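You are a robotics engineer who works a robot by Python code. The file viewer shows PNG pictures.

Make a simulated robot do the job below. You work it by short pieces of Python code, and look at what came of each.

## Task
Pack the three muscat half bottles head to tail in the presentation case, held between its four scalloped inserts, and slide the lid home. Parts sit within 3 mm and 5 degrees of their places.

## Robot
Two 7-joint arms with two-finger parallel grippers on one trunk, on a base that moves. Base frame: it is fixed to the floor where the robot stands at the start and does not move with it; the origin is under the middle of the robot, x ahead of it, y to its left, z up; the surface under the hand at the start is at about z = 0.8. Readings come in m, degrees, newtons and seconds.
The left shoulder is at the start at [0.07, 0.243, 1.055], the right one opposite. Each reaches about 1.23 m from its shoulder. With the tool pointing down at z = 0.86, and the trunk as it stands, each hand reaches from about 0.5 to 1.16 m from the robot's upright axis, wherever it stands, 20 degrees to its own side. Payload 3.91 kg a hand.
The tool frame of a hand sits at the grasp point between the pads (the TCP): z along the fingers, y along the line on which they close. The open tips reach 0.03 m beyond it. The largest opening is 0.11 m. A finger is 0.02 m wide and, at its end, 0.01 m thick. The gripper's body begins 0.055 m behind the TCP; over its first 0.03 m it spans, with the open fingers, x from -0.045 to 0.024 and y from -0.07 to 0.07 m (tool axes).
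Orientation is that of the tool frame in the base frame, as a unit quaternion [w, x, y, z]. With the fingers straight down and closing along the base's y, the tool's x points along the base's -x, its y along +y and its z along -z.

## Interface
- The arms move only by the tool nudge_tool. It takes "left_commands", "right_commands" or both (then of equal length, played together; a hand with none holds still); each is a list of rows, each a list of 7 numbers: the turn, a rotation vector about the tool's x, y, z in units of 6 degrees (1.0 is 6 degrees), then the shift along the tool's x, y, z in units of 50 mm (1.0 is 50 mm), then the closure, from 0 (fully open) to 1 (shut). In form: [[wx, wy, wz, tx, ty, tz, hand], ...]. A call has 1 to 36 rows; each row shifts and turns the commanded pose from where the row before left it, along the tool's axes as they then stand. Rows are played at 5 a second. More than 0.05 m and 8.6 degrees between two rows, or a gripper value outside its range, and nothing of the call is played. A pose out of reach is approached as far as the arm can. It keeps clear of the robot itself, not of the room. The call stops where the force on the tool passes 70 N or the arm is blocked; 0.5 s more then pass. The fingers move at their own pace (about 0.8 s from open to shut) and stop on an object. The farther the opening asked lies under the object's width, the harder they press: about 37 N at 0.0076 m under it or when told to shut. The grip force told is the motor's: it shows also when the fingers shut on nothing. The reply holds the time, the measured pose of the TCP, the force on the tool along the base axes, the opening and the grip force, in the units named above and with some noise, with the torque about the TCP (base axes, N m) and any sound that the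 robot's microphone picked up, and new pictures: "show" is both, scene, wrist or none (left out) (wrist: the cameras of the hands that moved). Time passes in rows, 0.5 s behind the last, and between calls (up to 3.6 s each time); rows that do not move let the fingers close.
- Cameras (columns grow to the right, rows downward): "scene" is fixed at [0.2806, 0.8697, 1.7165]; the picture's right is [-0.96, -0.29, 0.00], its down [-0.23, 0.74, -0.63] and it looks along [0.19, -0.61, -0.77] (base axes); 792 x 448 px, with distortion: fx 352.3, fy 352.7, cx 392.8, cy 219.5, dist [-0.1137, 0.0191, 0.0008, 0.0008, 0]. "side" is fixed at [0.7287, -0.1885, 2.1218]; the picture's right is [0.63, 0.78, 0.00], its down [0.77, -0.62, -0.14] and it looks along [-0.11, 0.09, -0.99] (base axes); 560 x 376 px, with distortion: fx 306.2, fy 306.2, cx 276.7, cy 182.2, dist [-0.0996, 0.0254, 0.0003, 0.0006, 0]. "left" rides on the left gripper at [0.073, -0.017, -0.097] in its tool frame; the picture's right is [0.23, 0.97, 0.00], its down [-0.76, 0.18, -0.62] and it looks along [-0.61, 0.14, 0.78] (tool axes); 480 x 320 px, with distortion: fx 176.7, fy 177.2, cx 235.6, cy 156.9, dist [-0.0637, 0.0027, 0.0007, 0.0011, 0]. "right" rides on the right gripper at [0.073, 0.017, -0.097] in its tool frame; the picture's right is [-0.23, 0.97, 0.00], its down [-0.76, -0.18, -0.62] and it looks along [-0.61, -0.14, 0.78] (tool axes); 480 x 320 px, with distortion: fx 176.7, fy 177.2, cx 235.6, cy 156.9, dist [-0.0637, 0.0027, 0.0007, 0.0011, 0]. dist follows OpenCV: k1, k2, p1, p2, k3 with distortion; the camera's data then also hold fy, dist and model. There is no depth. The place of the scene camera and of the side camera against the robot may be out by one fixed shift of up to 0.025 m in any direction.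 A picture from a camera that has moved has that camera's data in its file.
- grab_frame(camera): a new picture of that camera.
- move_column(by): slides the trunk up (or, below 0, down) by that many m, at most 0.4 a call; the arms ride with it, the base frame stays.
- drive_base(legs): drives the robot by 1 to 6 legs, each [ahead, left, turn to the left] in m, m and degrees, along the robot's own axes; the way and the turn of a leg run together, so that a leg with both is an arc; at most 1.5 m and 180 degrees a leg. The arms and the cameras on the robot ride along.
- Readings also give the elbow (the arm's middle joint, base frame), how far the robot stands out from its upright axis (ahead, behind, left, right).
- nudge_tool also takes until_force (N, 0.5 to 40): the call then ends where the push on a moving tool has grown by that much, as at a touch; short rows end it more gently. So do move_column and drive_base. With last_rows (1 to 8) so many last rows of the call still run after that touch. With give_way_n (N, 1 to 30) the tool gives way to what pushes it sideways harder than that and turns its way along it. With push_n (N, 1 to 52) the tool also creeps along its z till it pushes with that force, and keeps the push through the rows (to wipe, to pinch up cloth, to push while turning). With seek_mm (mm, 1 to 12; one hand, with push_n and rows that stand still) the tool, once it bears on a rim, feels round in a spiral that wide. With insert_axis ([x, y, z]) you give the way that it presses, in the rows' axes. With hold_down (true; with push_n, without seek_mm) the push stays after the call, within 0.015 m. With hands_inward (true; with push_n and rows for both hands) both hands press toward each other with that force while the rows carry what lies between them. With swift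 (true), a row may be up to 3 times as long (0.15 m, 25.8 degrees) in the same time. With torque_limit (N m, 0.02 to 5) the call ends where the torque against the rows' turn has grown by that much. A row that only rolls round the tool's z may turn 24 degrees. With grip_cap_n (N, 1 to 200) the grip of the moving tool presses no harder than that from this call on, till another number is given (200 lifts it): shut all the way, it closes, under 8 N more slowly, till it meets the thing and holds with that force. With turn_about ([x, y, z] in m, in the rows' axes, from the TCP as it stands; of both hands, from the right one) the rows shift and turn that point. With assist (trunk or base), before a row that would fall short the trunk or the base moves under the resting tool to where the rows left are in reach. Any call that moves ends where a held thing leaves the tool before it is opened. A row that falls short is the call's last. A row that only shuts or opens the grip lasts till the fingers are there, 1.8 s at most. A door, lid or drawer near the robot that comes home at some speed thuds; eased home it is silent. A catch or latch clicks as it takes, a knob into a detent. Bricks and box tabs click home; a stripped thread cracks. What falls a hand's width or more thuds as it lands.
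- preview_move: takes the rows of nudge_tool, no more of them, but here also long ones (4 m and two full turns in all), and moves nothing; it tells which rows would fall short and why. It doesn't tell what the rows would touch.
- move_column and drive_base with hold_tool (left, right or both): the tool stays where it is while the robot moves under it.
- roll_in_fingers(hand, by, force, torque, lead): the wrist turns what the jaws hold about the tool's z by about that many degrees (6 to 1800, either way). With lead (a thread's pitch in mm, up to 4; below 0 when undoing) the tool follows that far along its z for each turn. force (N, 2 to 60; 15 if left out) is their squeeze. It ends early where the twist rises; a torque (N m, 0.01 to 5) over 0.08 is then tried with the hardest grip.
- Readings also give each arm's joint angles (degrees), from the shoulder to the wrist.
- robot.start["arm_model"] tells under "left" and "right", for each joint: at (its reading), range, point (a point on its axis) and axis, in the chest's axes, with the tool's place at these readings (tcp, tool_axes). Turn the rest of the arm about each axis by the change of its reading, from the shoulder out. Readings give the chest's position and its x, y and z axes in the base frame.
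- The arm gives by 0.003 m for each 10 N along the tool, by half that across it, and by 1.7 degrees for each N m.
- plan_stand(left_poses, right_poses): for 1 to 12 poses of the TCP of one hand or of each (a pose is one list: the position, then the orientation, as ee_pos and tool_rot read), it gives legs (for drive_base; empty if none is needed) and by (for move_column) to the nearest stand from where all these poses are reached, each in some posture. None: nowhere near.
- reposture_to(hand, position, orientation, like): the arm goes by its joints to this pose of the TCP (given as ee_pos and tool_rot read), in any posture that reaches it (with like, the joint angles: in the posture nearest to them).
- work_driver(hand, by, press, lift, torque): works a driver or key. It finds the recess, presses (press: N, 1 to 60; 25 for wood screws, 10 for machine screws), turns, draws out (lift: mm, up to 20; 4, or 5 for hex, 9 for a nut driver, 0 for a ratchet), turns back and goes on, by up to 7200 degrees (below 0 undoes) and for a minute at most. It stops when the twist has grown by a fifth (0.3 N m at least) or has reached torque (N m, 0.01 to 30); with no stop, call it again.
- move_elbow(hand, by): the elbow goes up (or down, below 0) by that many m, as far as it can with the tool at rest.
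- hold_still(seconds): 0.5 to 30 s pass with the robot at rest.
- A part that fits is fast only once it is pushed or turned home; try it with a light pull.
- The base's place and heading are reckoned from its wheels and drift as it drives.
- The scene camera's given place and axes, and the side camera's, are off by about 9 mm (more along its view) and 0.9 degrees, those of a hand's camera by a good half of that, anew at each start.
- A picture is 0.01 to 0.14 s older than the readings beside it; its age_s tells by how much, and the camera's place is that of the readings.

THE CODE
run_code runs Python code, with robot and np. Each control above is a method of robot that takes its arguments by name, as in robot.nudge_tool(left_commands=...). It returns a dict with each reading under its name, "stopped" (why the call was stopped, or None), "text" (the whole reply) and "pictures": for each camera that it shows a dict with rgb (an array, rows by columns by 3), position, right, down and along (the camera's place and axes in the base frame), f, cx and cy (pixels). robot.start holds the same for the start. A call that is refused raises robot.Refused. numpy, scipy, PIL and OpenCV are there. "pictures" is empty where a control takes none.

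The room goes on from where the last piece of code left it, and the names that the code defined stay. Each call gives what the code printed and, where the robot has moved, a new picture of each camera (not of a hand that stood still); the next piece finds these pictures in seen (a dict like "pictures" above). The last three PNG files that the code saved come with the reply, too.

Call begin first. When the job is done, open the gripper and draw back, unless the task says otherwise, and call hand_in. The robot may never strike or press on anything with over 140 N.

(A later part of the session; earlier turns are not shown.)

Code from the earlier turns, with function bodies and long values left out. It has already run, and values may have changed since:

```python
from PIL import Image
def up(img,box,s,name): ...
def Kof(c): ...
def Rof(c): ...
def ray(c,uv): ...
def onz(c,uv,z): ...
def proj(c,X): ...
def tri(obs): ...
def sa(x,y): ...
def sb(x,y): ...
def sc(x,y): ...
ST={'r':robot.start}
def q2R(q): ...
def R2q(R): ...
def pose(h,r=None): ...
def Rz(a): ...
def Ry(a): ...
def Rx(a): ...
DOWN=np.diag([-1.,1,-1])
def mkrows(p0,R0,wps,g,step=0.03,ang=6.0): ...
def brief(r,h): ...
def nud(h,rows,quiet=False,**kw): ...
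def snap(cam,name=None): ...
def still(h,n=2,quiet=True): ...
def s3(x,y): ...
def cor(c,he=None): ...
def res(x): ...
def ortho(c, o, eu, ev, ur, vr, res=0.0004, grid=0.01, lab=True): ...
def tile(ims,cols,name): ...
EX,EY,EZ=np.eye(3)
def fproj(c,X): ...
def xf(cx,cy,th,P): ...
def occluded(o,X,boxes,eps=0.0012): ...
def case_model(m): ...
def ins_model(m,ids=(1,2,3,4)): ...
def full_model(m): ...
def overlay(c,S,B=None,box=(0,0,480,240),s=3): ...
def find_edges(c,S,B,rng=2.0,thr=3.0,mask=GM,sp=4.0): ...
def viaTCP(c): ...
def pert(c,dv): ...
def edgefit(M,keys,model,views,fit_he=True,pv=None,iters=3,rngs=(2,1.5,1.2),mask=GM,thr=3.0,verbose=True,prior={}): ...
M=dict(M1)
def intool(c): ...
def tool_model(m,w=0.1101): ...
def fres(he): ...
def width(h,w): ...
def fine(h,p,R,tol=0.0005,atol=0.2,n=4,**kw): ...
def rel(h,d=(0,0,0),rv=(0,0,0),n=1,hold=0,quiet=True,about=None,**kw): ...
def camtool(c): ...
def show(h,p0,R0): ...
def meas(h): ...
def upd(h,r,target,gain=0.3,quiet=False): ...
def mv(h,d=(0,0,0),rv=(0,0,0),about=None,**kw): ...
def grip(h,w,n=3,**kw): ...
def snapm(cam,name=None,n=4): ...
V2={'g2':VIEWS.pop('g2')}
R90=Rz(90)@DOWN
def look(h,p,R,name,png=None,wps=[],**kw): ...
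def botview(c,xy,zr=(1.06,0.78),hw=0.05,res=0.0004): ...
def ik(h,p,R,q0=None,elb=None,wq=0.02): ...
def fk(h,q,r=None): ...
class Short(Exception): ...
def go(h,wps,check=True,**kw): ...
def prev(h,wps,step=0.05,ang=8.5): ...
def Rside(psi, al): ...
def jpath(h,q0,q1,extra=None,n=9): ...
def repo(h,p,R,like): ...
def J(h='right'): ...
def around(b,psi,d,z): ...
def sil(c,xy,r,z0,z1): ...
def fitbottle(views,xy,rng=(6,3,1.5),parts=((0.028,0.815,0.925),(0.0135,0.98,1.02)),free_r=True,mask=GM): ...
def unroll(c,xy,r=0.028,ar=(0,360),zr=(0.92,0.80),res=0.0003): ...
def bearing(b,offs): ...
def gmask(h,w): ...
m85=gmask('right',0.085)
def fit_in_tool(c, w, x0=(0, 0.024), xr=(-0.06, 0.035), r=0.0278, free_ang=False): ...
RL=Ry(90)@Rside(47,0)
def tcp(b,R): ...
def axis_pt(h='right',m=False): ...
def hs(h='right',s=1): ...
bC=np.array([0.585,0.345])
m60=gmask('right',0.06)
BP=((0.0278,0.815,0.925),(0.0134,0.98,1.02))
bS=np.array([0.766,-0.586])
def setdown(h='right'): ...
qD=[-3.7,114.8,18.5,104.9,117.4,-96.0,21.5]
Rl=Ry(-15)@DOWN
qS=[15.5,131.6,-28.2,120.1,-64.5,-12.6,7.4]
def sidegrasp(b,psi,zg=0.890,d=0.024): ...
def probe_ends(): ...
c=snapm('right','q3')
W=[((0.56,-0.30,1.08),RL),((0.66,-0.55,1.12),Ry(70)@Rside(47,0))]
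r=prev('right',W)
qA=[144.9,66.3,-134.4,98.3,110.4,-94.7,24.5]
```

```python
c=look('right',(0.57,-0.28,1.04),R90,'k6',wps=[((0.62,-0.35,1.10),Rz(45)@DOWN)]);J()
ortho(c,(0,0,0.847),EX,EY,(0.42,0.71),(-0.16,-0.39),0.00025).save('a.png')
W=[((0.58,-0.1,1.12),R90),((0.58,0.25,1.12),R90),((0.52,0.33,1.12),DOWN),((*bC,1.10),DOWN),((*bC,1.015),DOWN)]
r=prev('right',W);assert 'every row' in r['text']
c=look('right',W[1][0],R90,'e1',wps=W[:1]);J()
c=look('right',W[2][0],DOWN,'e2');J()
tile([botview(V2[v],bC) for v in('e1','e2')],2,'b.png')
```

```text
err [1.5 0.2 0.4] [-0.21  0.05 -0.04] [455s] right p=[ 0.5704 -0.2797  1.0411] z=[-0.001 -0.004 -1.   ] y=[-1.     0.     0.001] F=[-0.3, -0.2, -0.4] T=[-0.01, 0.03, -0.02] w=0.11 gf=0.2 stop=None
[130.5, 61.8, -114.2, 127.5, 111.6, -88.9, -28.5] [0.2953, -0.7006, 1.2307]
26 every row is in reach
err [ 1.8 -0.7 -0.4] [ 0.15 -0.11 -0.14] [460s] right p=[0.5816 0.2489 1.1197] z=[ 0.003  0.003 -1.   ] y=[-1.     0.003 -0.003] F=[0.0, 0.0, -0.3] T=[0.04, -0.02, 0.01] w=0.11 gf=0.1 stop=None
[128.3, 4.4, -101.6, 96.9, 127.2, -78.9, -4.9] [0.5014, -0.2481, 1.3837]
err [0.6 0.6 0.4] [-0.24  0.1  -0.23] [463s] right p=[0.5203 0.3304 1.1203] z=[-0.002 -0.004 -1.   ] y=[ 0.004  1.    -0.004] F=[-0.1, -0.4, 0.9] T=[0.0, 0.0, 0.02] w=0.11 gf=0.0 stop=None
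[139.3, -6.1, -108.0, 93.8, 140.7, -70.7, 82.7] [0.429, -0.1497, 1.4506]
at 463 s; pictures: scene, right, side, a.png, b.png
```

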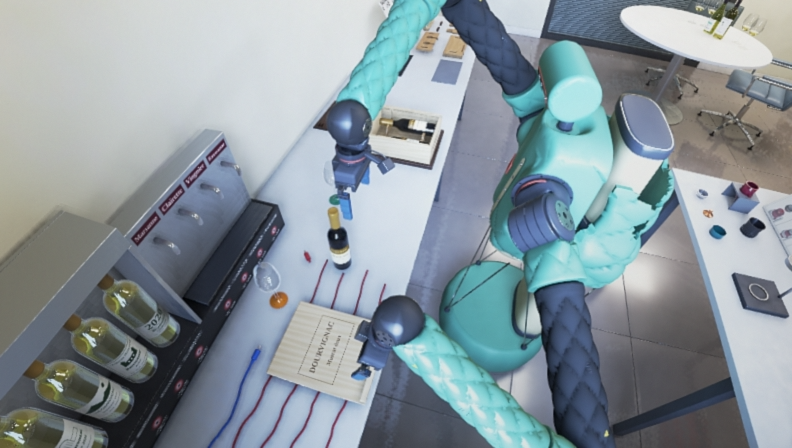

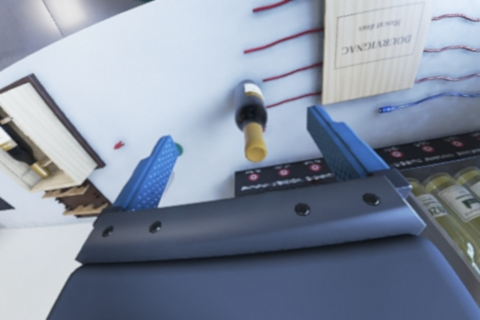

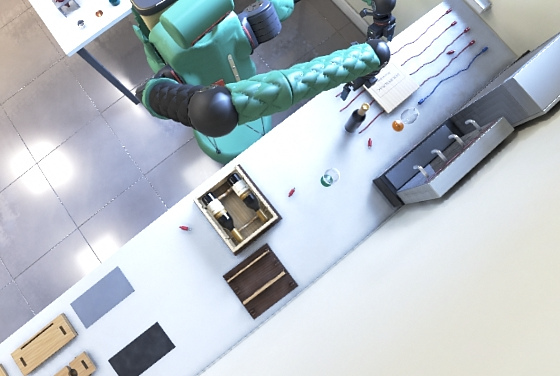

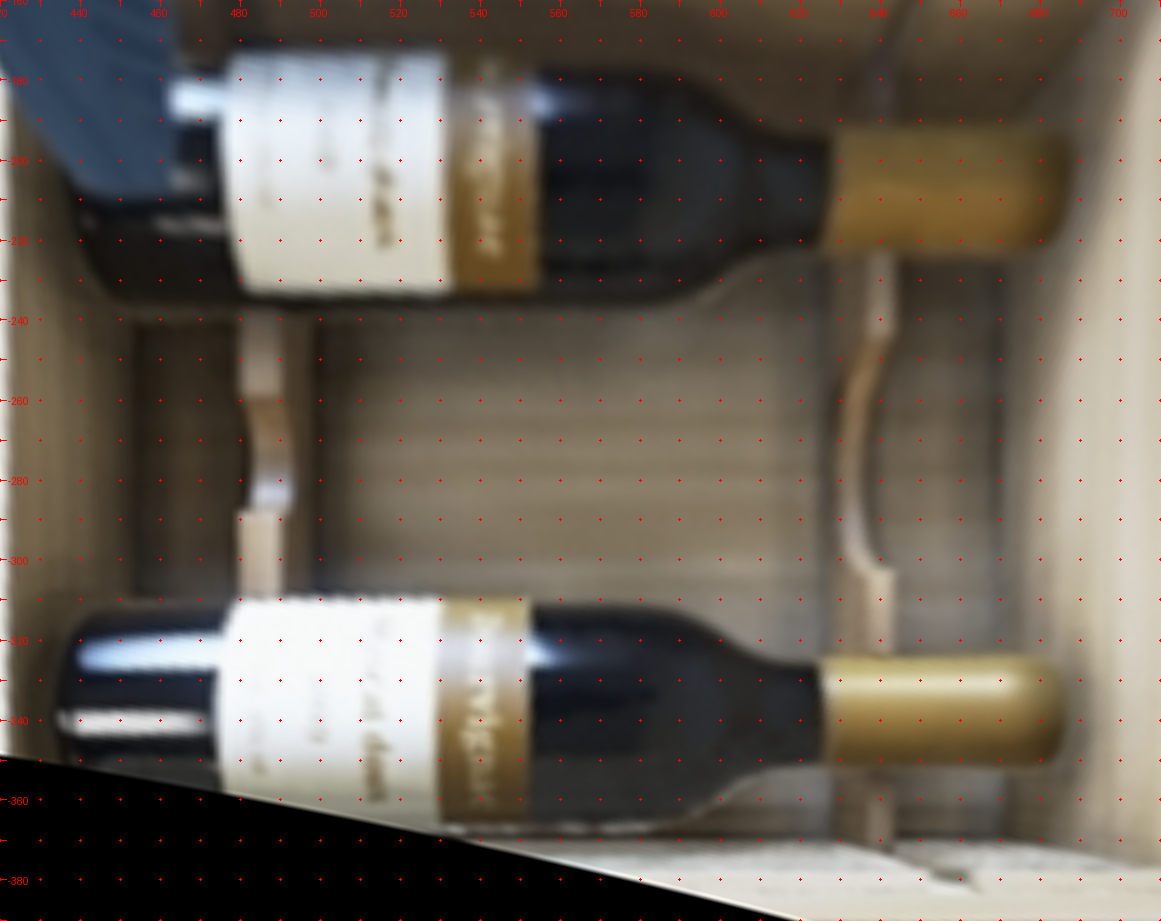

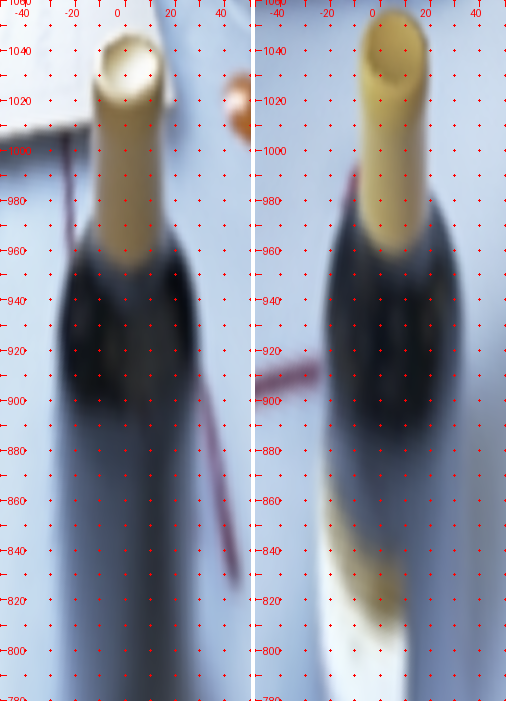

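```python
b=bearing(bC,[(V2['e1'],0.0018),(V2['e2'],0.0055)]);print(b)
x=fitbottle([V2[v] for v in('e1','e2')],b,rng=(2,1.5),free_r=False,parts=BP);bC=x[:2]
unroll(V2['e2'],bC,ar=(90,270)).save('a.png')
grip('right',0.06)
go('right',[((*bC,1.10),DOWN)],step=0.015)
go('right',[((*bC,1.08),DOWN)],step=0.01)
go('right',[((*bC,1.015),DOWN)],step=0.005,until_force=3)
assert not ST['r']['stopped']
c=snapm('right','e4')
x=fitbottle([c],bC,rng=(3,2,1.5),free_r=False,parts=BP,mask=m60)
up(c['rgb'],(120,0,360,220),4,'b.png');J()
```

```text
[0.5861 0.3395]
bottle [0.5853 0.3403 0.0278 0.0134] n [17, 12] med 0.63
err [-0.   1.2  0.3] [-0.07 -0.03 -0.13] [464s] right p=[0.5198 0.3314 1.12  ] z=[-0.    -0.002 -1.   ] y=[ 0.004  1.    -0.002] F=[-0.3, 0.0, -0.5] T=[0.02, -0.03, 0.0] w=0.0603 gf=0.1 stop=None
err [-0.9  0.7  0.9] [-0.14 -0.06 -0.12] [466s] right p=[0.5835 0.3408 1.1008] z=[-0.    -0.002 -1.   ] y=[ 0.002  1.    -0.002] F=[-0.1, 0.4, 0.5] T=[-0.01, 0.01, 0.02] w=0.0603 gf=0.0 stop=None
err [ 0.7 -0.3  0.2] [-0.16 -0.04 -0.23] [467s] right p=[0.586  0.3401 1.0804] z=[-0.    -0.002 -1.   ] y=[ 0.004  1.    -0.002] F=[0.3, 0.7, -0.3] T=[-0.01, 0.02, 0.0] w=0.0603 gf=0.0 stop=None
err [1.5 1.1 0.4] [-0.2   0.07 -0.23] [471s] right p=[0.5868 0.341  1.016 ] z=[-0.    -0.004 -1.   ] y=[ 0.004  1.    -0.004] F=[0.2, -0.9, 0.2] T=[0.04, 0.0, -0.04] w=0.0603 gf=0.1 stop=None
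bottle [0.5845 0.3414 0.0278 0.0134] n [25] med 0.19
[131.3, -9.3, -114.0, 90.6, 134.9, -65.6, 80.8] [0.4806, -0.1213, 1.3892]
at 471 s; pictures: scene, right, side, a.png, b.png
```

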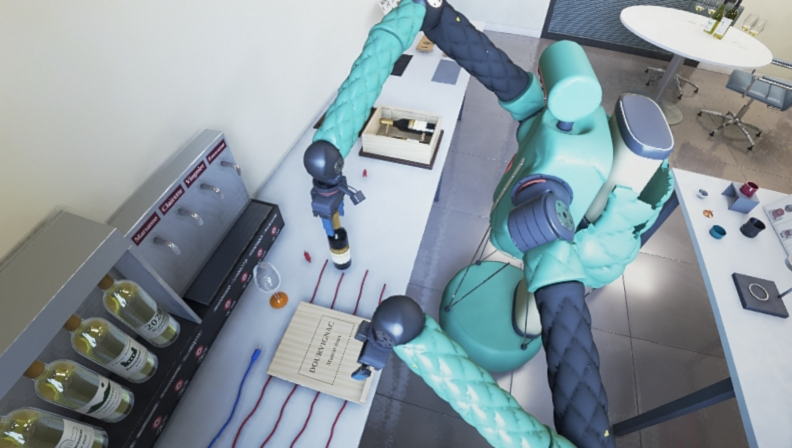

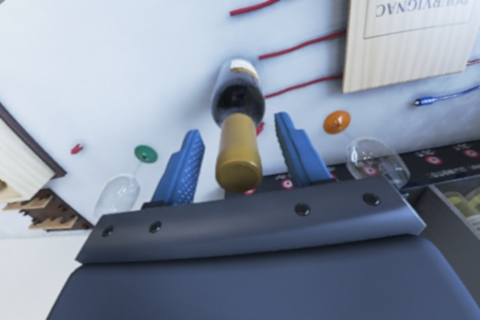

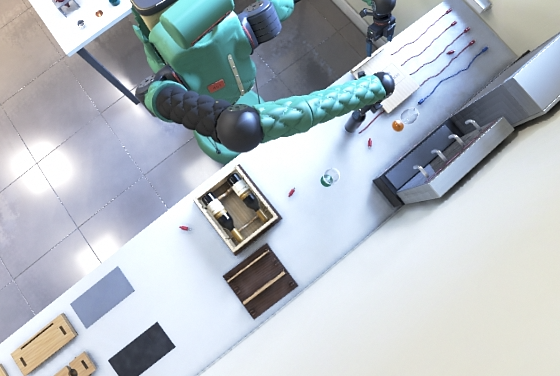

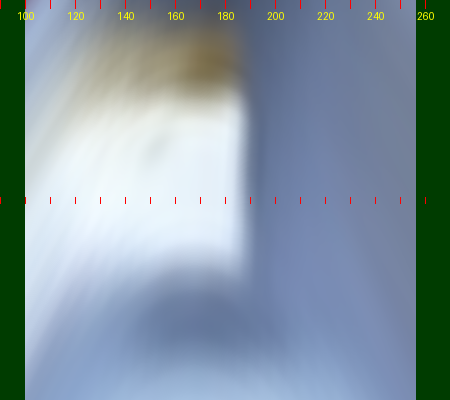

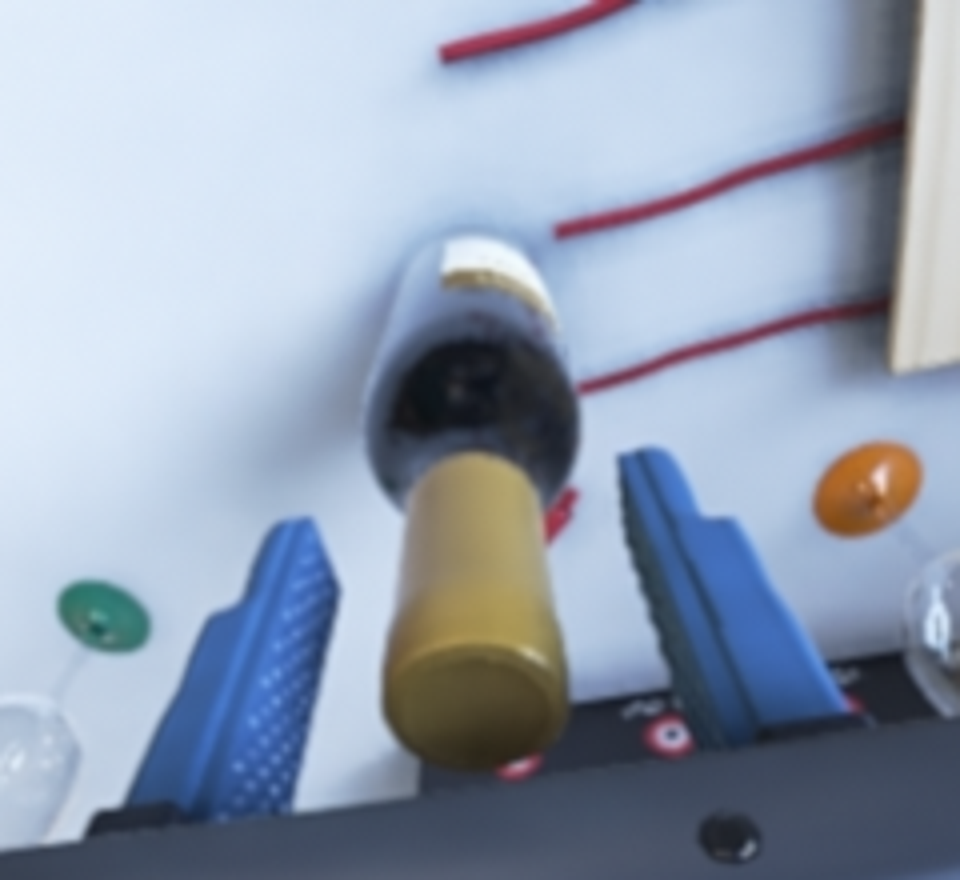

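```python
bC=np.array([0.5846,0.3412]);Re=Rz(85.5)@DOWN
W=[((*bC,1.155),DOWN),((0.56,0.1,1.155),Rz(20)@DOWN),((0.60,-0.25,1.155),Rz(50)@DOWN),((*bS,1.14),Re),((*bS,1.025),Re)]
r=prev('right',W);assert 'every row' in r['text']
go('right',[((*bC,1.015),DOWN)],step=0.002,gain=0.1)
grip('right',0.034);grip('right',0.0)
mv('right',(0,0,0.01),step=0.003,gain=0);F,T=hs()
assert F[2]<-5
go('right',W[:1],step=0.015)
go('right',W[1:4],step=0.018,ang=4);J()
go('right',W[4:],step=0.01,gain=0.3)
F=setdown()
```

```text
27 every row is in reach
err [ 0.2  0.6 -0.5] [-0.19 -0.01 -0.21] [471s] right p=[0.5852 0.3412 1.0147] z=[-0.    -0.004 -1.   ] y=[ 0.004  1.    -0.004] F=[0.0, 0.3, -0.3] T=[0.01, 0.01, 0.0] w=0.0603 gf=0.1 stop=None
err [0.6 0.5 1.3] [ 0.39  0.22 -0.11] [472s] right p=[0.5844 0.3415 1.0162] z=[-0.004  0.006 -1.   ] y=[0.004 1.    0.006] F=[-0.8, 0.3, 0.1] T=[0.0, 0.04, 0.02] w=0.0341 gf=0.1 stop=None
err [0.3 0.8 0.6] [ 0.17 -0.19 -0.2 ] [473s] right p=[0.5846 0.3414 1.0157] z=[ 0.004  0.002 -1.   ] y=[0.004 1.    0.002] F=[0.2, 0.9, 0.8] T=[-0.07, 0.05, -0.03] w=0.0281 gf=36.8 stop=None
err [ 0.7 -0.3  0.6] [ 0.41 -0.19 -0.15] [474s] right p=[0.5853 0.3409 1.0256] z=[ 0.004  0.006 -1.   ] y=[0.004 1.    0.006] F=[0.4, -0.7, -7.4] T=[0.03, 0.01, -0.01] w=0.0281 gf=37.1 stop=None
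[476s] right p=[0.5852 0.3409 1.0253] z=[ 0.004  0.006 -1.   ] y=[0.004 1.    0.006] F=[0.0, -0.5, -7.5] T=[0.03, 0.0, 0.01] w=0.0281 gf=37.2 stop=None
err [-0.3 -1.5  2.3] [ 0.32 -0.26 -0.13] [478s] right p=[0.5844 0.3396 1.1566] z=[ 0.004  0.006 -1.   ] y=[0.002 1.    0.006] F=[0.0, 0.3, -6.5] T=[0.0, 0.03, 0.01] w=0.0281 gf=36.1 stop=None
err [2.5 1.3 0.1] [0.15 0.09 0.19] [491s] right p=[ 0.7686 -0.5851  1.1404] z=[-0.003  0.003 -1.   ] y=[-0.997  0.075  0.003] F=[0.5, 0.1, -6.9] T=[0.0, -0.01, -0.02] w=0.0281 gf=36.8 stop=None
[128.7, 63.4, -113.8, 84.4, 105.4, -102.6, -66.4] [0.2913, -0.7107, 1.213]
err [ 0.2  1.6 -1. ] [0.15 0.14 0.17] [494s] right p=[ 0.7659 -0.584   1.0242] z=[-0.003  0.003 -1.   ] y=[-0.997  0.075  0.003] F=[-1.1, -0.3, -7.2] T=[0.0, -0.03, -0.03] w=0.0281 gf=36.6 stop=None
[497s] right p=[ 0.7668 -0.5858  1.0144] z=[-0.001  0.001 -1.   ] y=[-0.997  0.075  0.001] F=[0.8, 0.4, -7.5] T=[-0.03, -0.01, -0.02] w=0.0281 gf=37.1 stop=stopped in row 15 (right hand): the force on the tool changed by as much as was asked; the commanded pose now lies on the row's line, as far along as the tool got
   >> stopped in row 15 (right hand): the force on the tool changed by as much as was asked; the commanded pose now lies on the row's line, as far along as the tool got
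[498s] right p=[ 0.7668 -0.5858  1.0144] z=[-0.003  0.003 -1.   ] y=[-0.997  0.075  0.003] F=[-0.6, -0.5, -6.6] T=[-0.01, -0.03, 0.02] w=0.0281 gf=36.8 stop=None
[499s] right p=[ 0.7667 -0.5855  1.0145] z=[ 0.  0. -1.] y=[-0.997  0.075  0.   ] F=[-0.8, -0.1, -4.2] T=[-0.07, -0.01, -0.01] w=0.0281 gf=36.9 stop=None
[500s] right p=[ 0.7663 -0.585   1.0154] z=[-0.001 -0.001 -1.   ] y=[-0.997  0.075  0.001] F=[-0.4, -1.4, -1.7] T=[-0.1, 0.0, -0.02] w=0.0281 gf=36.6 stop=None
[500s] right p=[ 0.7663 -0.5849  1.0154] z=[-0.001 -0.001 -1.   ] y=[-0.997  0.075  0.001] F=[-0.8, -1.0, -0.7] T=[-0.14, -0.03, -0.02] w=0.0281 gf=36.6 stop=None
at 500 s; pictures: scene, right, side
```

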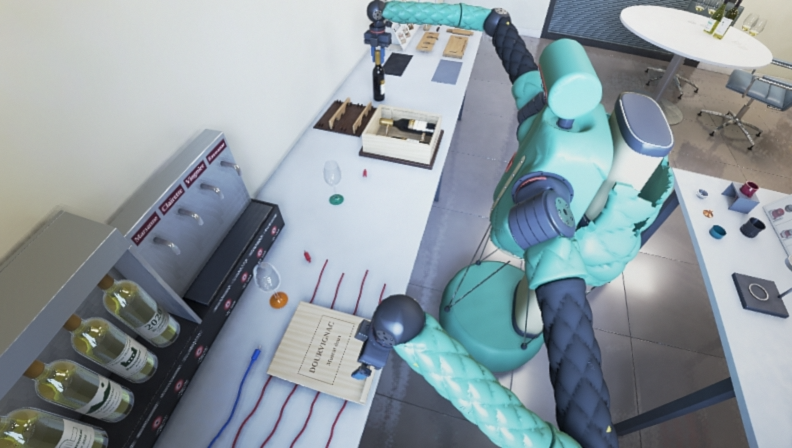

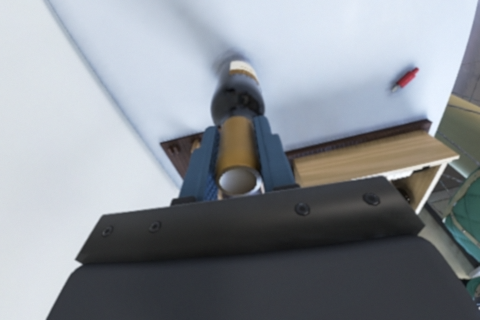

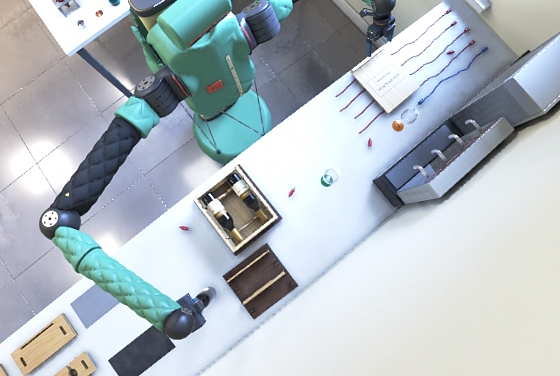

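```python
grip('right',0.033,n=4);grip('right',0.06,n=3)
mv('right',(0,0,0.08),step=0.008,until_force=4)
assert not ST['r']['stopped']
go('right',[((0.66,-0.61,1.12),Rz(60)@DOWN),((0.58,-0.63,1.10),Rl)],step=0.02);J()
repo('right',(0.56,-0.65,1.05),Rl,[26.3,112.1,-21.7,114.9,106.5,-72.6,16.2])
go('right',[((0.60,-0.58,1.17),DOWN)],step=0.025);J()
repo('right',(0.66,-0.61,1.17),Rside(8,12),qS)
grip('right',0.085)
c=look('right',around(bS,5,0.11,0.94),Rside(5,12),'f1',wps=[((0.62,-0.62,1.02),Rside(8,12))]);J()
c=look('right',around(bS,45,0.10,0.93),Rside(45,8),'f2',wps=[(around(bS,25,0.11,0.94),Rside(25,10))]);J()
c=look('right',around(bS,20,0.07,0.89),Rside(20,0),'f3',step=0.015,ang=4);J()
x=fitbottle([V2[v] for v in('f1','f2','f3')],bS,rng=(4,2,1.5),mask=m85);bS3=x[:2]
tile([unroll(V2[v],bS3,r=x[2],ar=(100,300)) for v in('f1','f2','f3')],3,'a.png')
```

```text
err [-0.   1.5  2.6] [-0.16  0.03 -0.01] [502s] right p=[ 0.7661 -0.5846  1.0156] z=[-0.001 -0.001 -1.   ] y=[-0.997  0.075  0.001] F=[0.2, 0.3, 0.2] T=[0.0, 0.0, 0.06] w=0.0331 gf=0.1 stop=None
err [-0.2  1.4  1.8] [-0.24  0.06 -0.06] [503s] right p=[ 0.7663 -0.5847  1.0151] z=[-0.003 -0.003 -1.   ] y=[-0.997  0.076  0.003] F=[0.3, -0.2, 0.3] T=[0.02, -0.02, -0.02] w=0.0603 gf=0.0 stop=None
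err [-0.4  1.5 -0.4] [-0.24  0.01 -0.07] [507s] right p=[ 0.767  -0.5844  1.0934] z=[-0.    -0.003 -1.   ] y=[-0.997  0.076 -0.   ] F=[-0.5, 0.9, -0.2] T=[0.01, 0.02, 0.0] w=0.0603 gf=0.1 stop=None
err [-0.3 -0.5 -1.2] [ 0.15 -0.1   0.05] [511s] right p=[ 0.5783 -0.6307  1.0988] z=[ 0.262  0.004 -0.965] y=[-0.003  1.     0.004] F=[-0.3, -0.5, -0.2] T=[-0.01, 0.01, -0.02] w=0.0603 gf=0.1 stop=None
[134.3, 90.3, -107.3, 112.4, 94.5, -100.8, 22.6] [0.1008, -0.7821, 1.0698]
err [ 0.9 -0.2 -0.7] [ 0.32 -0.07 -0.15] [519s] right p=[ 0.5608 -0.6502  1.0506] z=[ 0.26   0.006 -0.966] y=[0.001 1.    0.006] F=[0.1, 0.7, -0.3] T=[0.05, 0.0, 0.03] w=0.0603 gf=0.0 stop=None
[27.3, 111.0, -21.5, 114.7, 105.9, -74.1, 16.4] [0.0144, -0.7529, 1.2343]
err [-0.   0.6 -0.4] [-0.19  0.06  0.13] [521s] right p=[ 0.6001 -0.5792  1.1704] z=[-0.002 -0.002 -1.   ] y=[-0.002  1.    -0.002] F=[0.4, -0.2, 0.4] T=[-0.01, 0.04, 0.05] w=0.0603 gf=0.0 stop=None
[-0.8, 121.1, 10.3, 104.7, 122.1, -90.2, 17.7] [0.1116, -0.7045, 1.343]
err [1.7 0.7 1.3] [ 0.12  0.02 -0.14] [527s] right p=[ 0.6611 -0.6096  1.1705] z=[ 0.969  0.135 -0.207] y=[ 0.137 -0.991 -0.002] F=[-0.2, -0.1, 0.2] T=[0.0, 0.02, -0.03] w=0.0603 gf=0.1 stop=None
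[15.9, 131.0, -28.1, 120.2, -61.4, -12.0, 4.0] [0.009, -0.6629, 1.3955]
err [1.2 0.6 0.3] [ 0.04  0.12 -0.07] [528s] right p=[ 0.6614 -0.6094  1.1702] z=[ 0.968  0.135 -0.21 ] y=[ 0.137 -0.991 -0.002] F=[0.5, 0.7, -0.1] T=[0.0, -0.01, 0.02] w=0.0851 gf=0.0 stop=None
err [-0.8 -0.8 -0.1] [0.17 0.15 0.06] [530s] right p=[ 0.6538 -0.5962  0.9391] z=[ 0.974  0.088 -0.21 ] y=[ 0.089 -0.996 -0.002] F=[0.6, -0.2, -0.1] T=[0.02, -0.02, 0.0] w=0.0851 gf=0.1 stop=None
[-3.3, 122.1, -31.1, 124.9, -49.0, -35.5, -20.0] [0.12, -0.7087, 1.3267]
err [-0.   0.2 -0.5] [-0.11  0.03  0.09] [533s] right p=[ 0.6948 -0.6573  0.9291] z=[ 0.699  0.702 -0.141] y=[ 0.709 -0.705  0.001] F=[0.8, 0.4, 0.6] T=[0.01, 0.02, -0.02] w=0.0851 gf=0.0 stop=None
[-16.5, 116.8, -22.6, 97.8, -130.1, -54.0, 45.1] [0.1697, -0.7311, 1.2694]
err [-0.4 -0.1 -0. ] [-0.22 -0.24 -0.19] [535s] right p=[ 0.6984 -0.6109  0.8896] z=[0.941 0.339 0.003] y=[ 0.339 -0.941  0.005] F=[-0.6, 0.2, -0.3] T=[0.02, 0.01, 0.01] w=0.0851 gf=0.0 stop=None
[4.7, 100.7, -32.6, 112.1, -92.8, -30.0, 2.1] [0.097, -0.7774, 1.1384]
bottle [ 0.7658 -0.5832  0.0282  0.0134] n [42, 49, 46] med 0.44
at 535 s; pictures: scene, right, side, a.png
```

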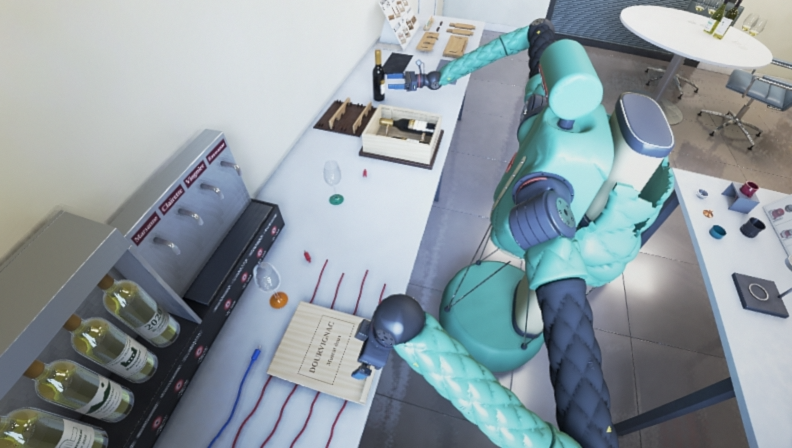

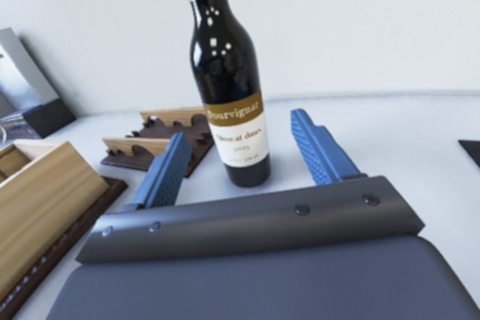

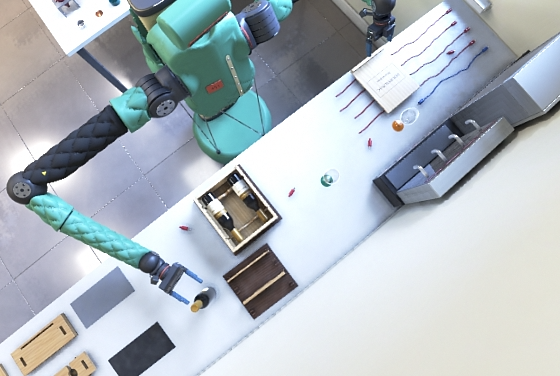

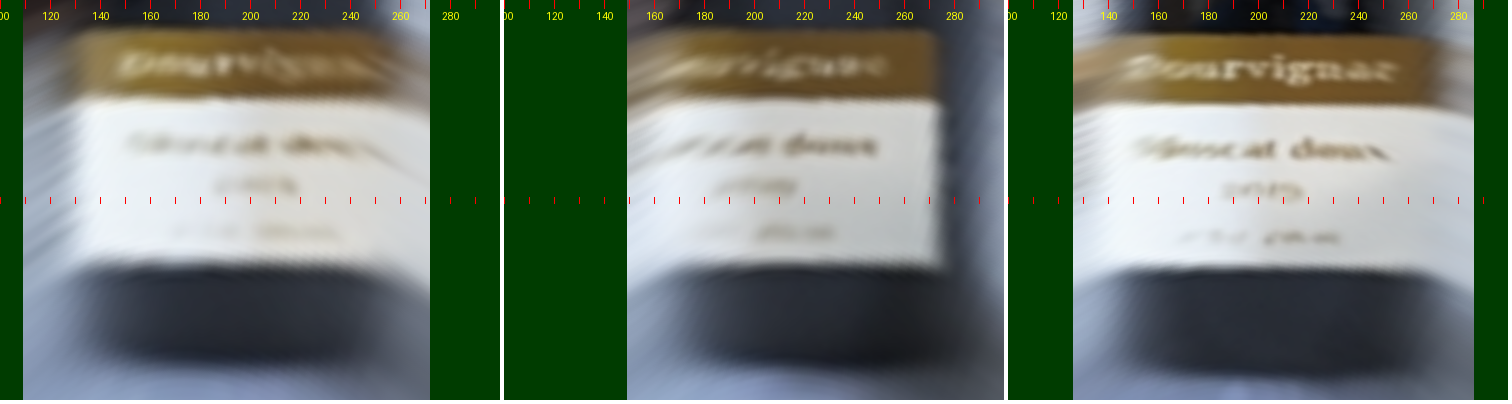

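```python
go('right',[(around(bS3,21.5,0.07,0.872),Rside(21.5,0))],step=0.003,ang=1,until_force=3);assert not ST['r']['stopped']
c,x=sidegrasp(bS3,21.5,zg=0.872,d=0.020);V2['f4']=c;DZ=x[1]
Rs=Rside(21.5,0)
W=[(tcp((0.765,-0.584,0.92),Rs),Rs),(tcp((0.68,-0.60,0.94),Rside(0,0)),Rside(0,0))]
W2=[(tcp((0.66,-0.62,0.94),Ry(45)@Rside(-20,0)),Ry(45)@Rside(-20,0)),(tcp((0.64,-0.62,0.90),Ry(90)@Rside(-20,0)),Ry(90)@Rside(-20,0))]
bM=np.array([0.6138,-0.2752,0.8475])
W3=[(tcp((0.64,-0.60,0.96),Rz(135)@DOWN),Rz(135)@DOWN),(tcp((0.64,-0.58,0.98),Rz(60)@DOWN),Rz(60)@DOWN),(tcp((0.62,-0.55,0.99),DOWN),DOWN),(tcp(bM+[0,0,0.14],DOWN),DOWN),(tcp(bM,DOWN),DOWN)]
r=prev('right',W+W2+W3);assert 'every row' in r['text']
go('right',W,step=0.012,ang=3,gain=0.1);J()
go('right',W2,step=0.012,ang=3,gain=0.1);J()
hs(s=3)
c=snapm('right','f5');fit_in_tool(c,0.057,x0=(0,DZ))
tile([Image.fromarray(V2[v]['rgb']).crop((140,0,340,210)).resize((600,630),Image.BICUBIC) for v in('f4','f5')],2,'a.png')
```

```text
err [ 0.2 -1.   0.2] [-0.12 -0.16 -0.1 ] [537s] right p=[ 0.7004 -0.6092  0.8711] z=[0.931 0.364 0.002] y=[ 0.364 -0.931  0.003] F=[0.5, 0.1, -0.2] T=[0.02, 0.03, 0.0] w=0.0851 gf=0.0 stop=None
err [ 0.3 -0.4  0.3] [-0.06 -0.03 -0.07] [538s] right p=[ 0.7098 -0.6064  0.8717] z=[ 0.931  0.365 -0.   ] y=[ 0.365 -0.931  0.001] F=[-0.1, -1.0, 0.4] T=[0.03, 0.02, -0.03] w=0.0851 gf=0.0 stop=None
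err [ 0.6  0.4 -0.3] [-0.19 -0.08  0.08] [540s] right p=[ 0.747  -0.5909  0.8706] z=[0.93  0.368 0.001] y=[ 0.368 -0.93   0.004] F=[0.1, -1.0, -0.1] T=[0.01, -0.03, -0.02] w=0.0851 gf=0.0 stop=None
err [0.4 0.4 0.1] [-0.09  0.02 -0.07] [542s] right p=[ 0.747  -0.5907  0.8709] z=[ 0.931  0.364 -0.001] y=[ 0.364 -0.931  0.003] F=[-0.4, -0.2, 0.2] T=[0.0, 0.01, -0.04] w=0.0643 gf=0.1 stop=None
bottle [0.0006 0.019  0.0278] n [29] med 0.23
err [-0.2  0.5 -0.3] [0.04 0.11 0.01] [543s] right p=[ 0.7468 -0.5907  0.8703] z=[ 0.93   0.367 -0.001] y=[ 0.367 -0.93  -0.   ] F=[-0.4, 0.0, 0.1] T=[-0.03, -0.01, -0.05] w=0.058 gf=18.5 stop=None
err [-0.2  0.4 -0.3] [0.04 0.11 0.01] [544s] right p=[ 0.7468 -0.5907  0.8703] z=[ 0.93   0.367 -0.001] y=[ 0.367 -0.93  -0.   ] F=[0.0, 0.4, 0.2] T=[0.0, -0.01, -0.02] w=0.0579 gf=36.7 stop=None
grasp z 0.8715857962720053 0.8719152939856569
err [ 0.2 -0.2 -0.7] [-0.03  0.45 -0.04] [545s] right p=[ 0.7472 -0.591   0.8831] z=[ 0.93   0.367 -0.007] y=[ 0.367 -0.93  -0.001] F=[0.5, 0.3, -6.4] T=[-0.04, 0.18, -0.01] w=0.0579 gf=36.9 stop=None
[546s] right p=[ 0.7466 -0.5904  0.8826] z=[ 0.931  0.366 -0.004] y=[ 0.366 -0.931 -0.002] F=[-0.1, -1.1, -7.2] T=[-0.05, 0.15, -0.02] w=0.0579 gf=36.5 stop=None
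bottle [-0.0003  0.0201  0.0278] n [26] med 0.29
32 every row is in reach
err [-0.9  0.4 -0.9] [0.29 0.32 0.05] [549s] right p=[ 0.6583 -0.6002  0.939 ] z=[ 1.    -0.001 -0.006] y=[-0.001 -1.    -0.004] F=[0.7, 0.3, -7.6] T=[-0.04, 0.13, -0.03] w=0.0579 gf=36.3 stop=None
[6.1, 110.2, -35.1, 125.3, -46.0, -42.8, -33.7] [0.0817, -0.7581, 1.2216]
err [-0.   0.2 -0.1] [0.45 0.18 0.09] [556s] right p=[ 0.6393 -0.6132  0.9189] z=[-0.002 -0.335 -0.942] y=[ 0.002 -0.942  0.335] F=[-0.4, -0.4, -7.7] T=[0.11, 0.16, 0.0] w=0.0579 gf=36.5 stop=None
[-20.8, 134.8, -5.0, 112.0, 103.6, -58.4, -151.4] [0.2395, -0.6307, 1.3998]
[559s] right p=[ 0.6392 -0.6127  0.9192] z=[-0.002 -0.335 -0.942] y=[ 0.002 -0.942  0.335] F=[0.6, 0.8, -6.1] T=[0.04, 0.13, 0.01] w=0.0579 gf=36.8 stop=None
bottle [-0.0005  0.019   0.0278] n [23] med 0.23
at 559 s; pictures: scene, right, side, a.png
```

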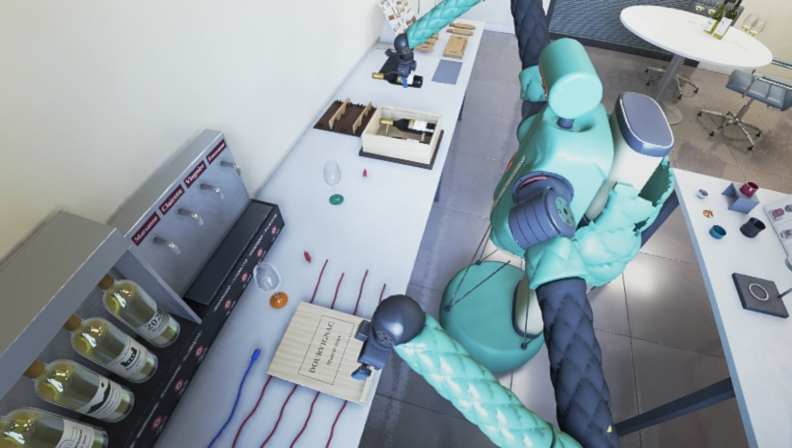

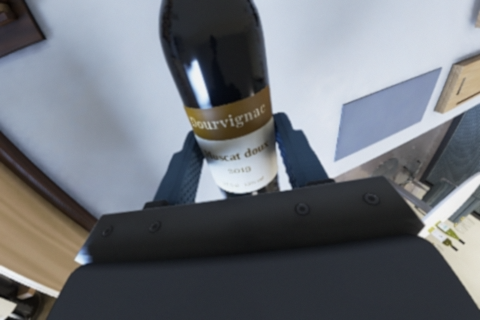

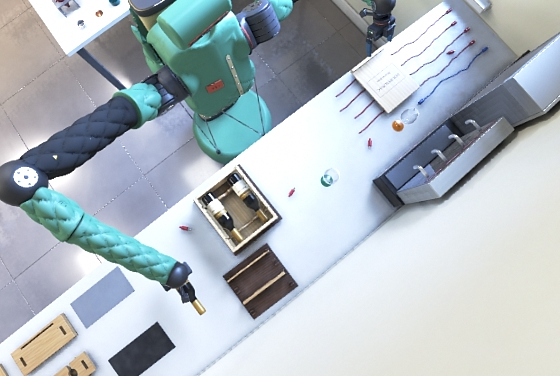

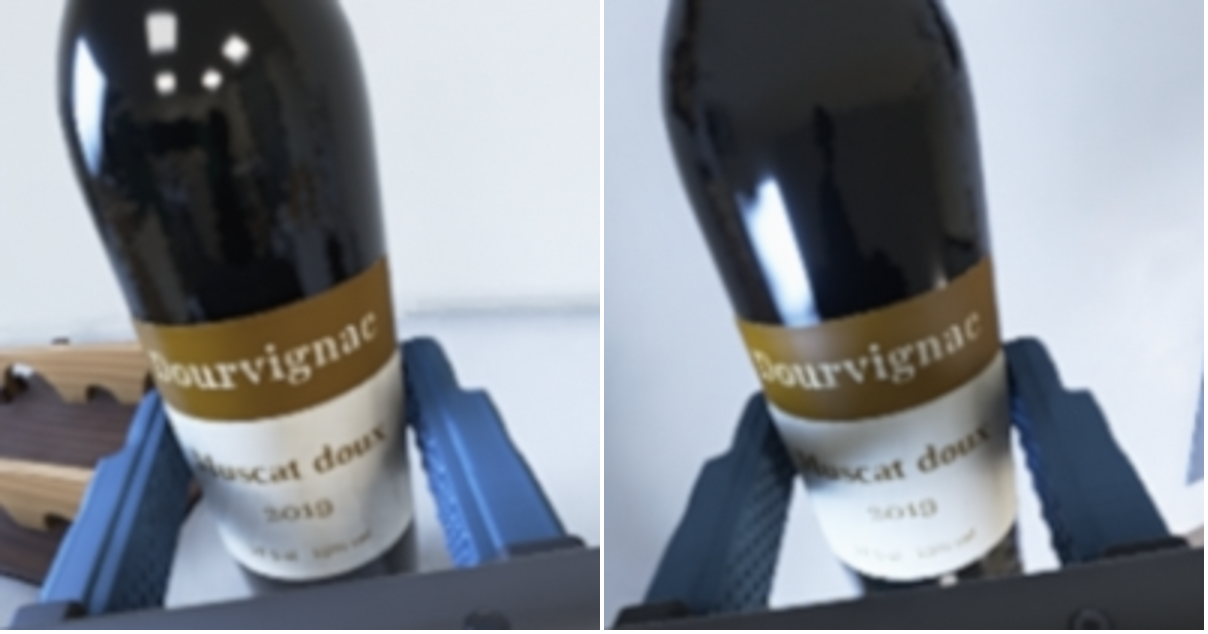

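```python
go('right',W3[:4],step=0.015,ang=4);J()
go('right',[(tcp(bM+[0,0,0.115],DOWN),DOWN)],step=0.008)
go('right',[(tcp(bM+[0,0,0.095],DOWN),DOWN)],step=0.005,until_force=3,hold=2);J()
c=snapm('right','r1');fit_in_tool(c,0.057,x0=(0,DZ));S,B=case_model(M);overlay(c,S,B).save('a.png')
ortho(c,(0,0,0.8975),EX,EY,(0.5,0.72),(-0.15,-0.40),0.00025).save('b.png')
```

```text
err [1.9 1.7 1.8] [0.08 0.09 0.01] [574s] right p=[ 0.6144 -0.2721  1.0097] z=[-0.002  0.002 -1.   ] y=[0.    1.    0.002] F=[-0.5, -0.2, -7.5] T=[0.02, -0.13, 0.0] w=0.0579 gf=36.9 stop=None
[-28.7, 135.0, 31.9, 123.4, 121.2, -65.7, 50.2] [0.2873, -0.6143, 1.388]
err [1.7 0.2 0.7] [ 0.01  0.1  -0.02] [575s] right p=[ 0.6151 -0.2759  0.9829] z=[-0.002  0.    -1.   ] y=[0. 1. 0.] F=[0.6, 0.1, -6.0] T=[0.03, -0.15, -0.01] w=0.0579 gf=37.1 stop=None
err [1.  1.4 2.6] [-0.    0.07 -0.02] [577s] right p=[ 0.6153 -0.2741  0.9655] z=[-0.002  0.    -1.   ] y=[0. 1. 0.] F=[-0.2, 0.3, -7.5] T=[0.01, -0.13, 0.02] w=0.0579 gf=36.7 stop=None
[-32.8, 134.2, 31.7, 124.9, 116.5, -62.9, 52.9] [0.3062, -0.6185, 1.3656]
bottle [-0.0003  0.0185  0.0278] n [24] med 0.21
at 577 s; pictures: scene, right, side, a.png, b.png
```

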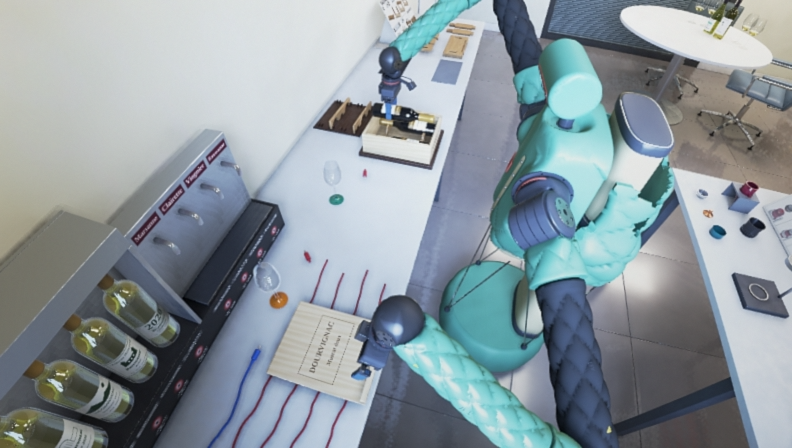

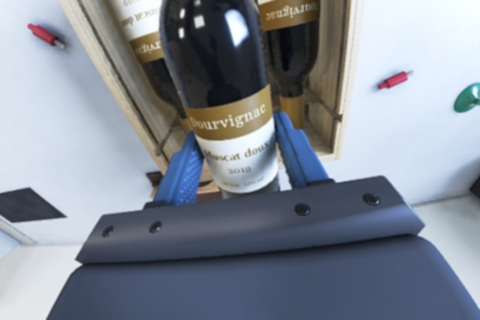

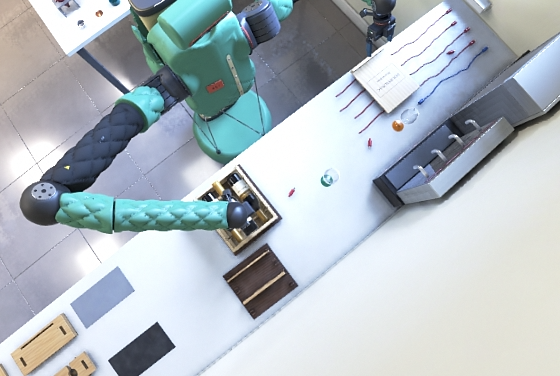

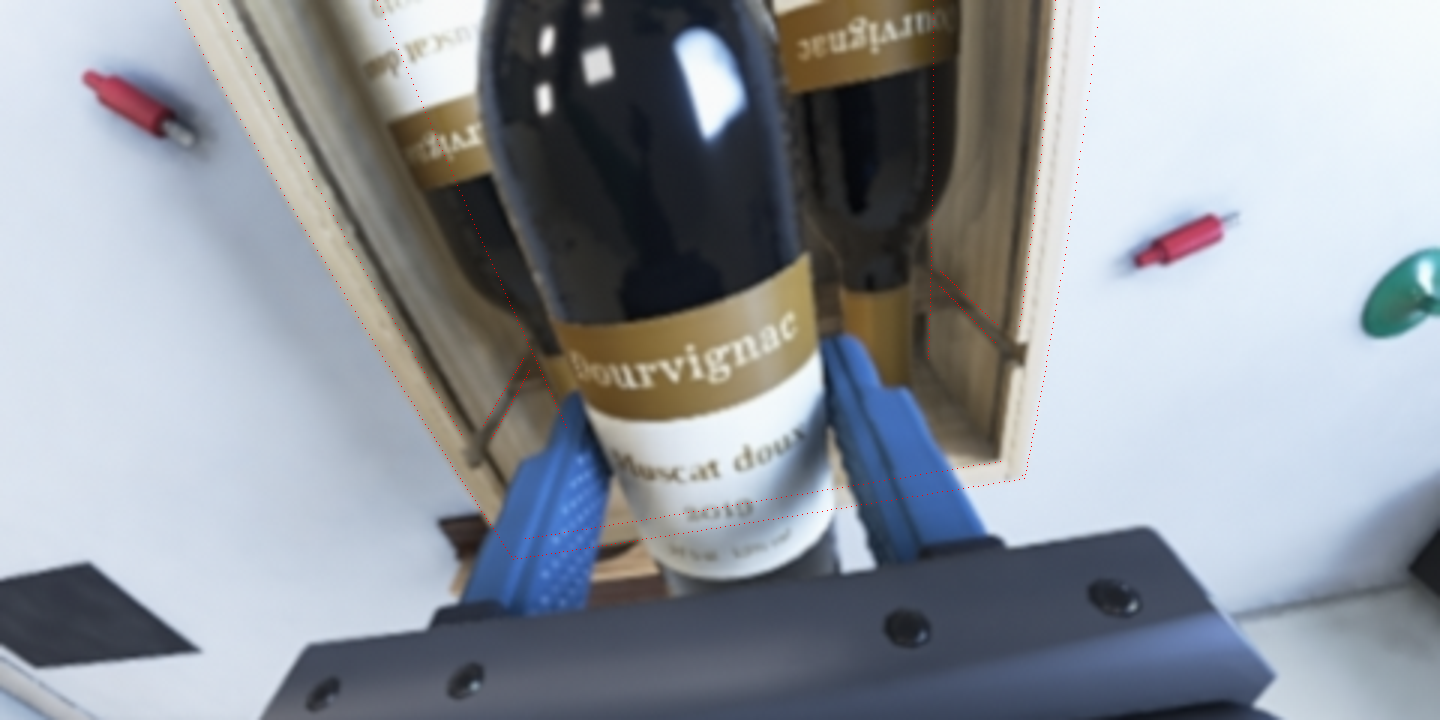

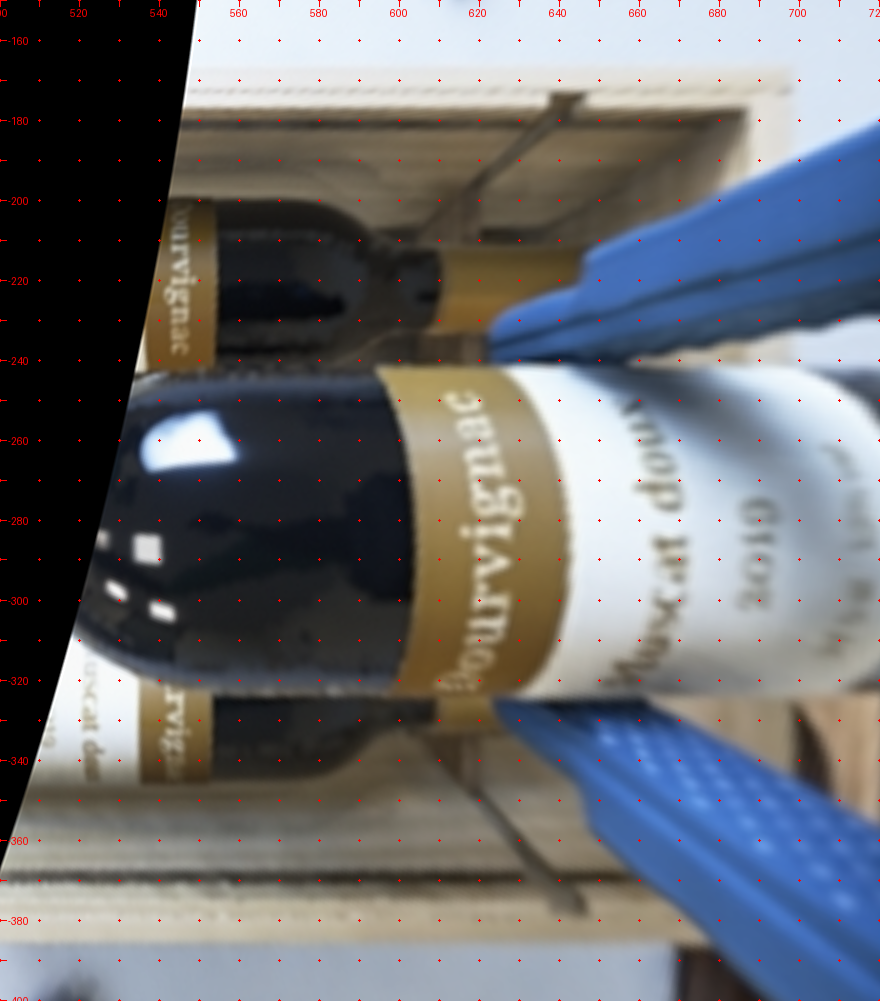

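```python
DZ=0.0195;bM[1]=-0.2756
go('right',[(tcp(bM+[0,0,0.058],DOWN),DOWN)],step=0.003,until_force=3,gain=0.2)
assert not ST['r']['stopped']
go('right',[(tcp(bM+[0,0,0.024],DOWN),DOWN)],step=0.003,until_force=3,gain=0.2)
assert not ST['r']['stopped']
print(axis_pt())
e0,e1=probe_ends()
c=snapm('right','r2');up(c['rgb'],(0,0,480,240),3,'a.png')
```

```text
err [ 0.  -1.3 -0.5] [ 0.01  0.13 -0.01] [580s] right p=[ 0.6139 -0.277   0.9245] z=[-0.002  0.    -1.   ] y=[0. 1. 0.] F=[0.3, 0.3, -7.9] T=[0.01, -0.17, -0.01] w=0.0579 gf=36.6 stop=None
err [-1.4 -1.1 -0.3] [-0.03  0.12 -0.07] [583s] right p=[ 0.6129 -0.2767  0.8905] z=[-0.002  0.    -1.   ] y=[0. 1. 0.] F=[0.4, -0.5, -7.2] T=[0.0, -0.14, 0.0] w=0.0579 gf=36.8 stop=None
[ 0.6135 -0.2758  0.8714]
[587s] right p=[ 0.6075 -0.2781  0.8925] z=[-0.002  0.    -1.   ] y=[0. 1. 0.] F=[-0.5, -0.6, -7.6] T=[0.02, -0.14, 0.0] w=0.0579 gf=36.5 stop=stopped in row 16 (right hand): the force on the tool changed by as much as was asked; the commanded pose now lies on the row's line, as far along as the tool got
   >> stopped in row 16 (right hand): the force on the tool changed by as much as was asked; the commanded pose now lies on the row's line, as far along as the tool got
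near [ 0.6081 -0.2776  0.8723]
err [-0.1  2.2 -0.6] [-0.02 -0.02  0.02] [588s] right p=[ 0.6117 -0.2763  0.8921] z=[-0.002  0.    -1.   ] y=[0. 1. 0.] F=[0.4, -0.5, -6.2] T=[0.01, -0.14, 0.0] w=0.0579 gf=37.3 stop=None
[590s] right p=[ 0.6166 -0.2762  0.8916] z=[-0.002  0.    -1.   ] y=[ 0.002  1.    -0.   ] F=[-1.7, -0.8, -6.2] T=[-0.03, -0.13, -0.07] w=0.0579 gf=36.7 stop=stopped in row 11 (right hand): the force on the tool changed by as much as was asked; the commanded pose now lies on the row's line, as far along as the tool got
   >> stopped in row 11 (right hand): the force on the tool changed by as much as was asked; the commanded pose now lies on the row's line, as far along as the tool got
far [ 0.6158 -0.2764  0.8723] mid 0.6119463429483756
at 590 s; pictures: scene, right, side, a.png
```

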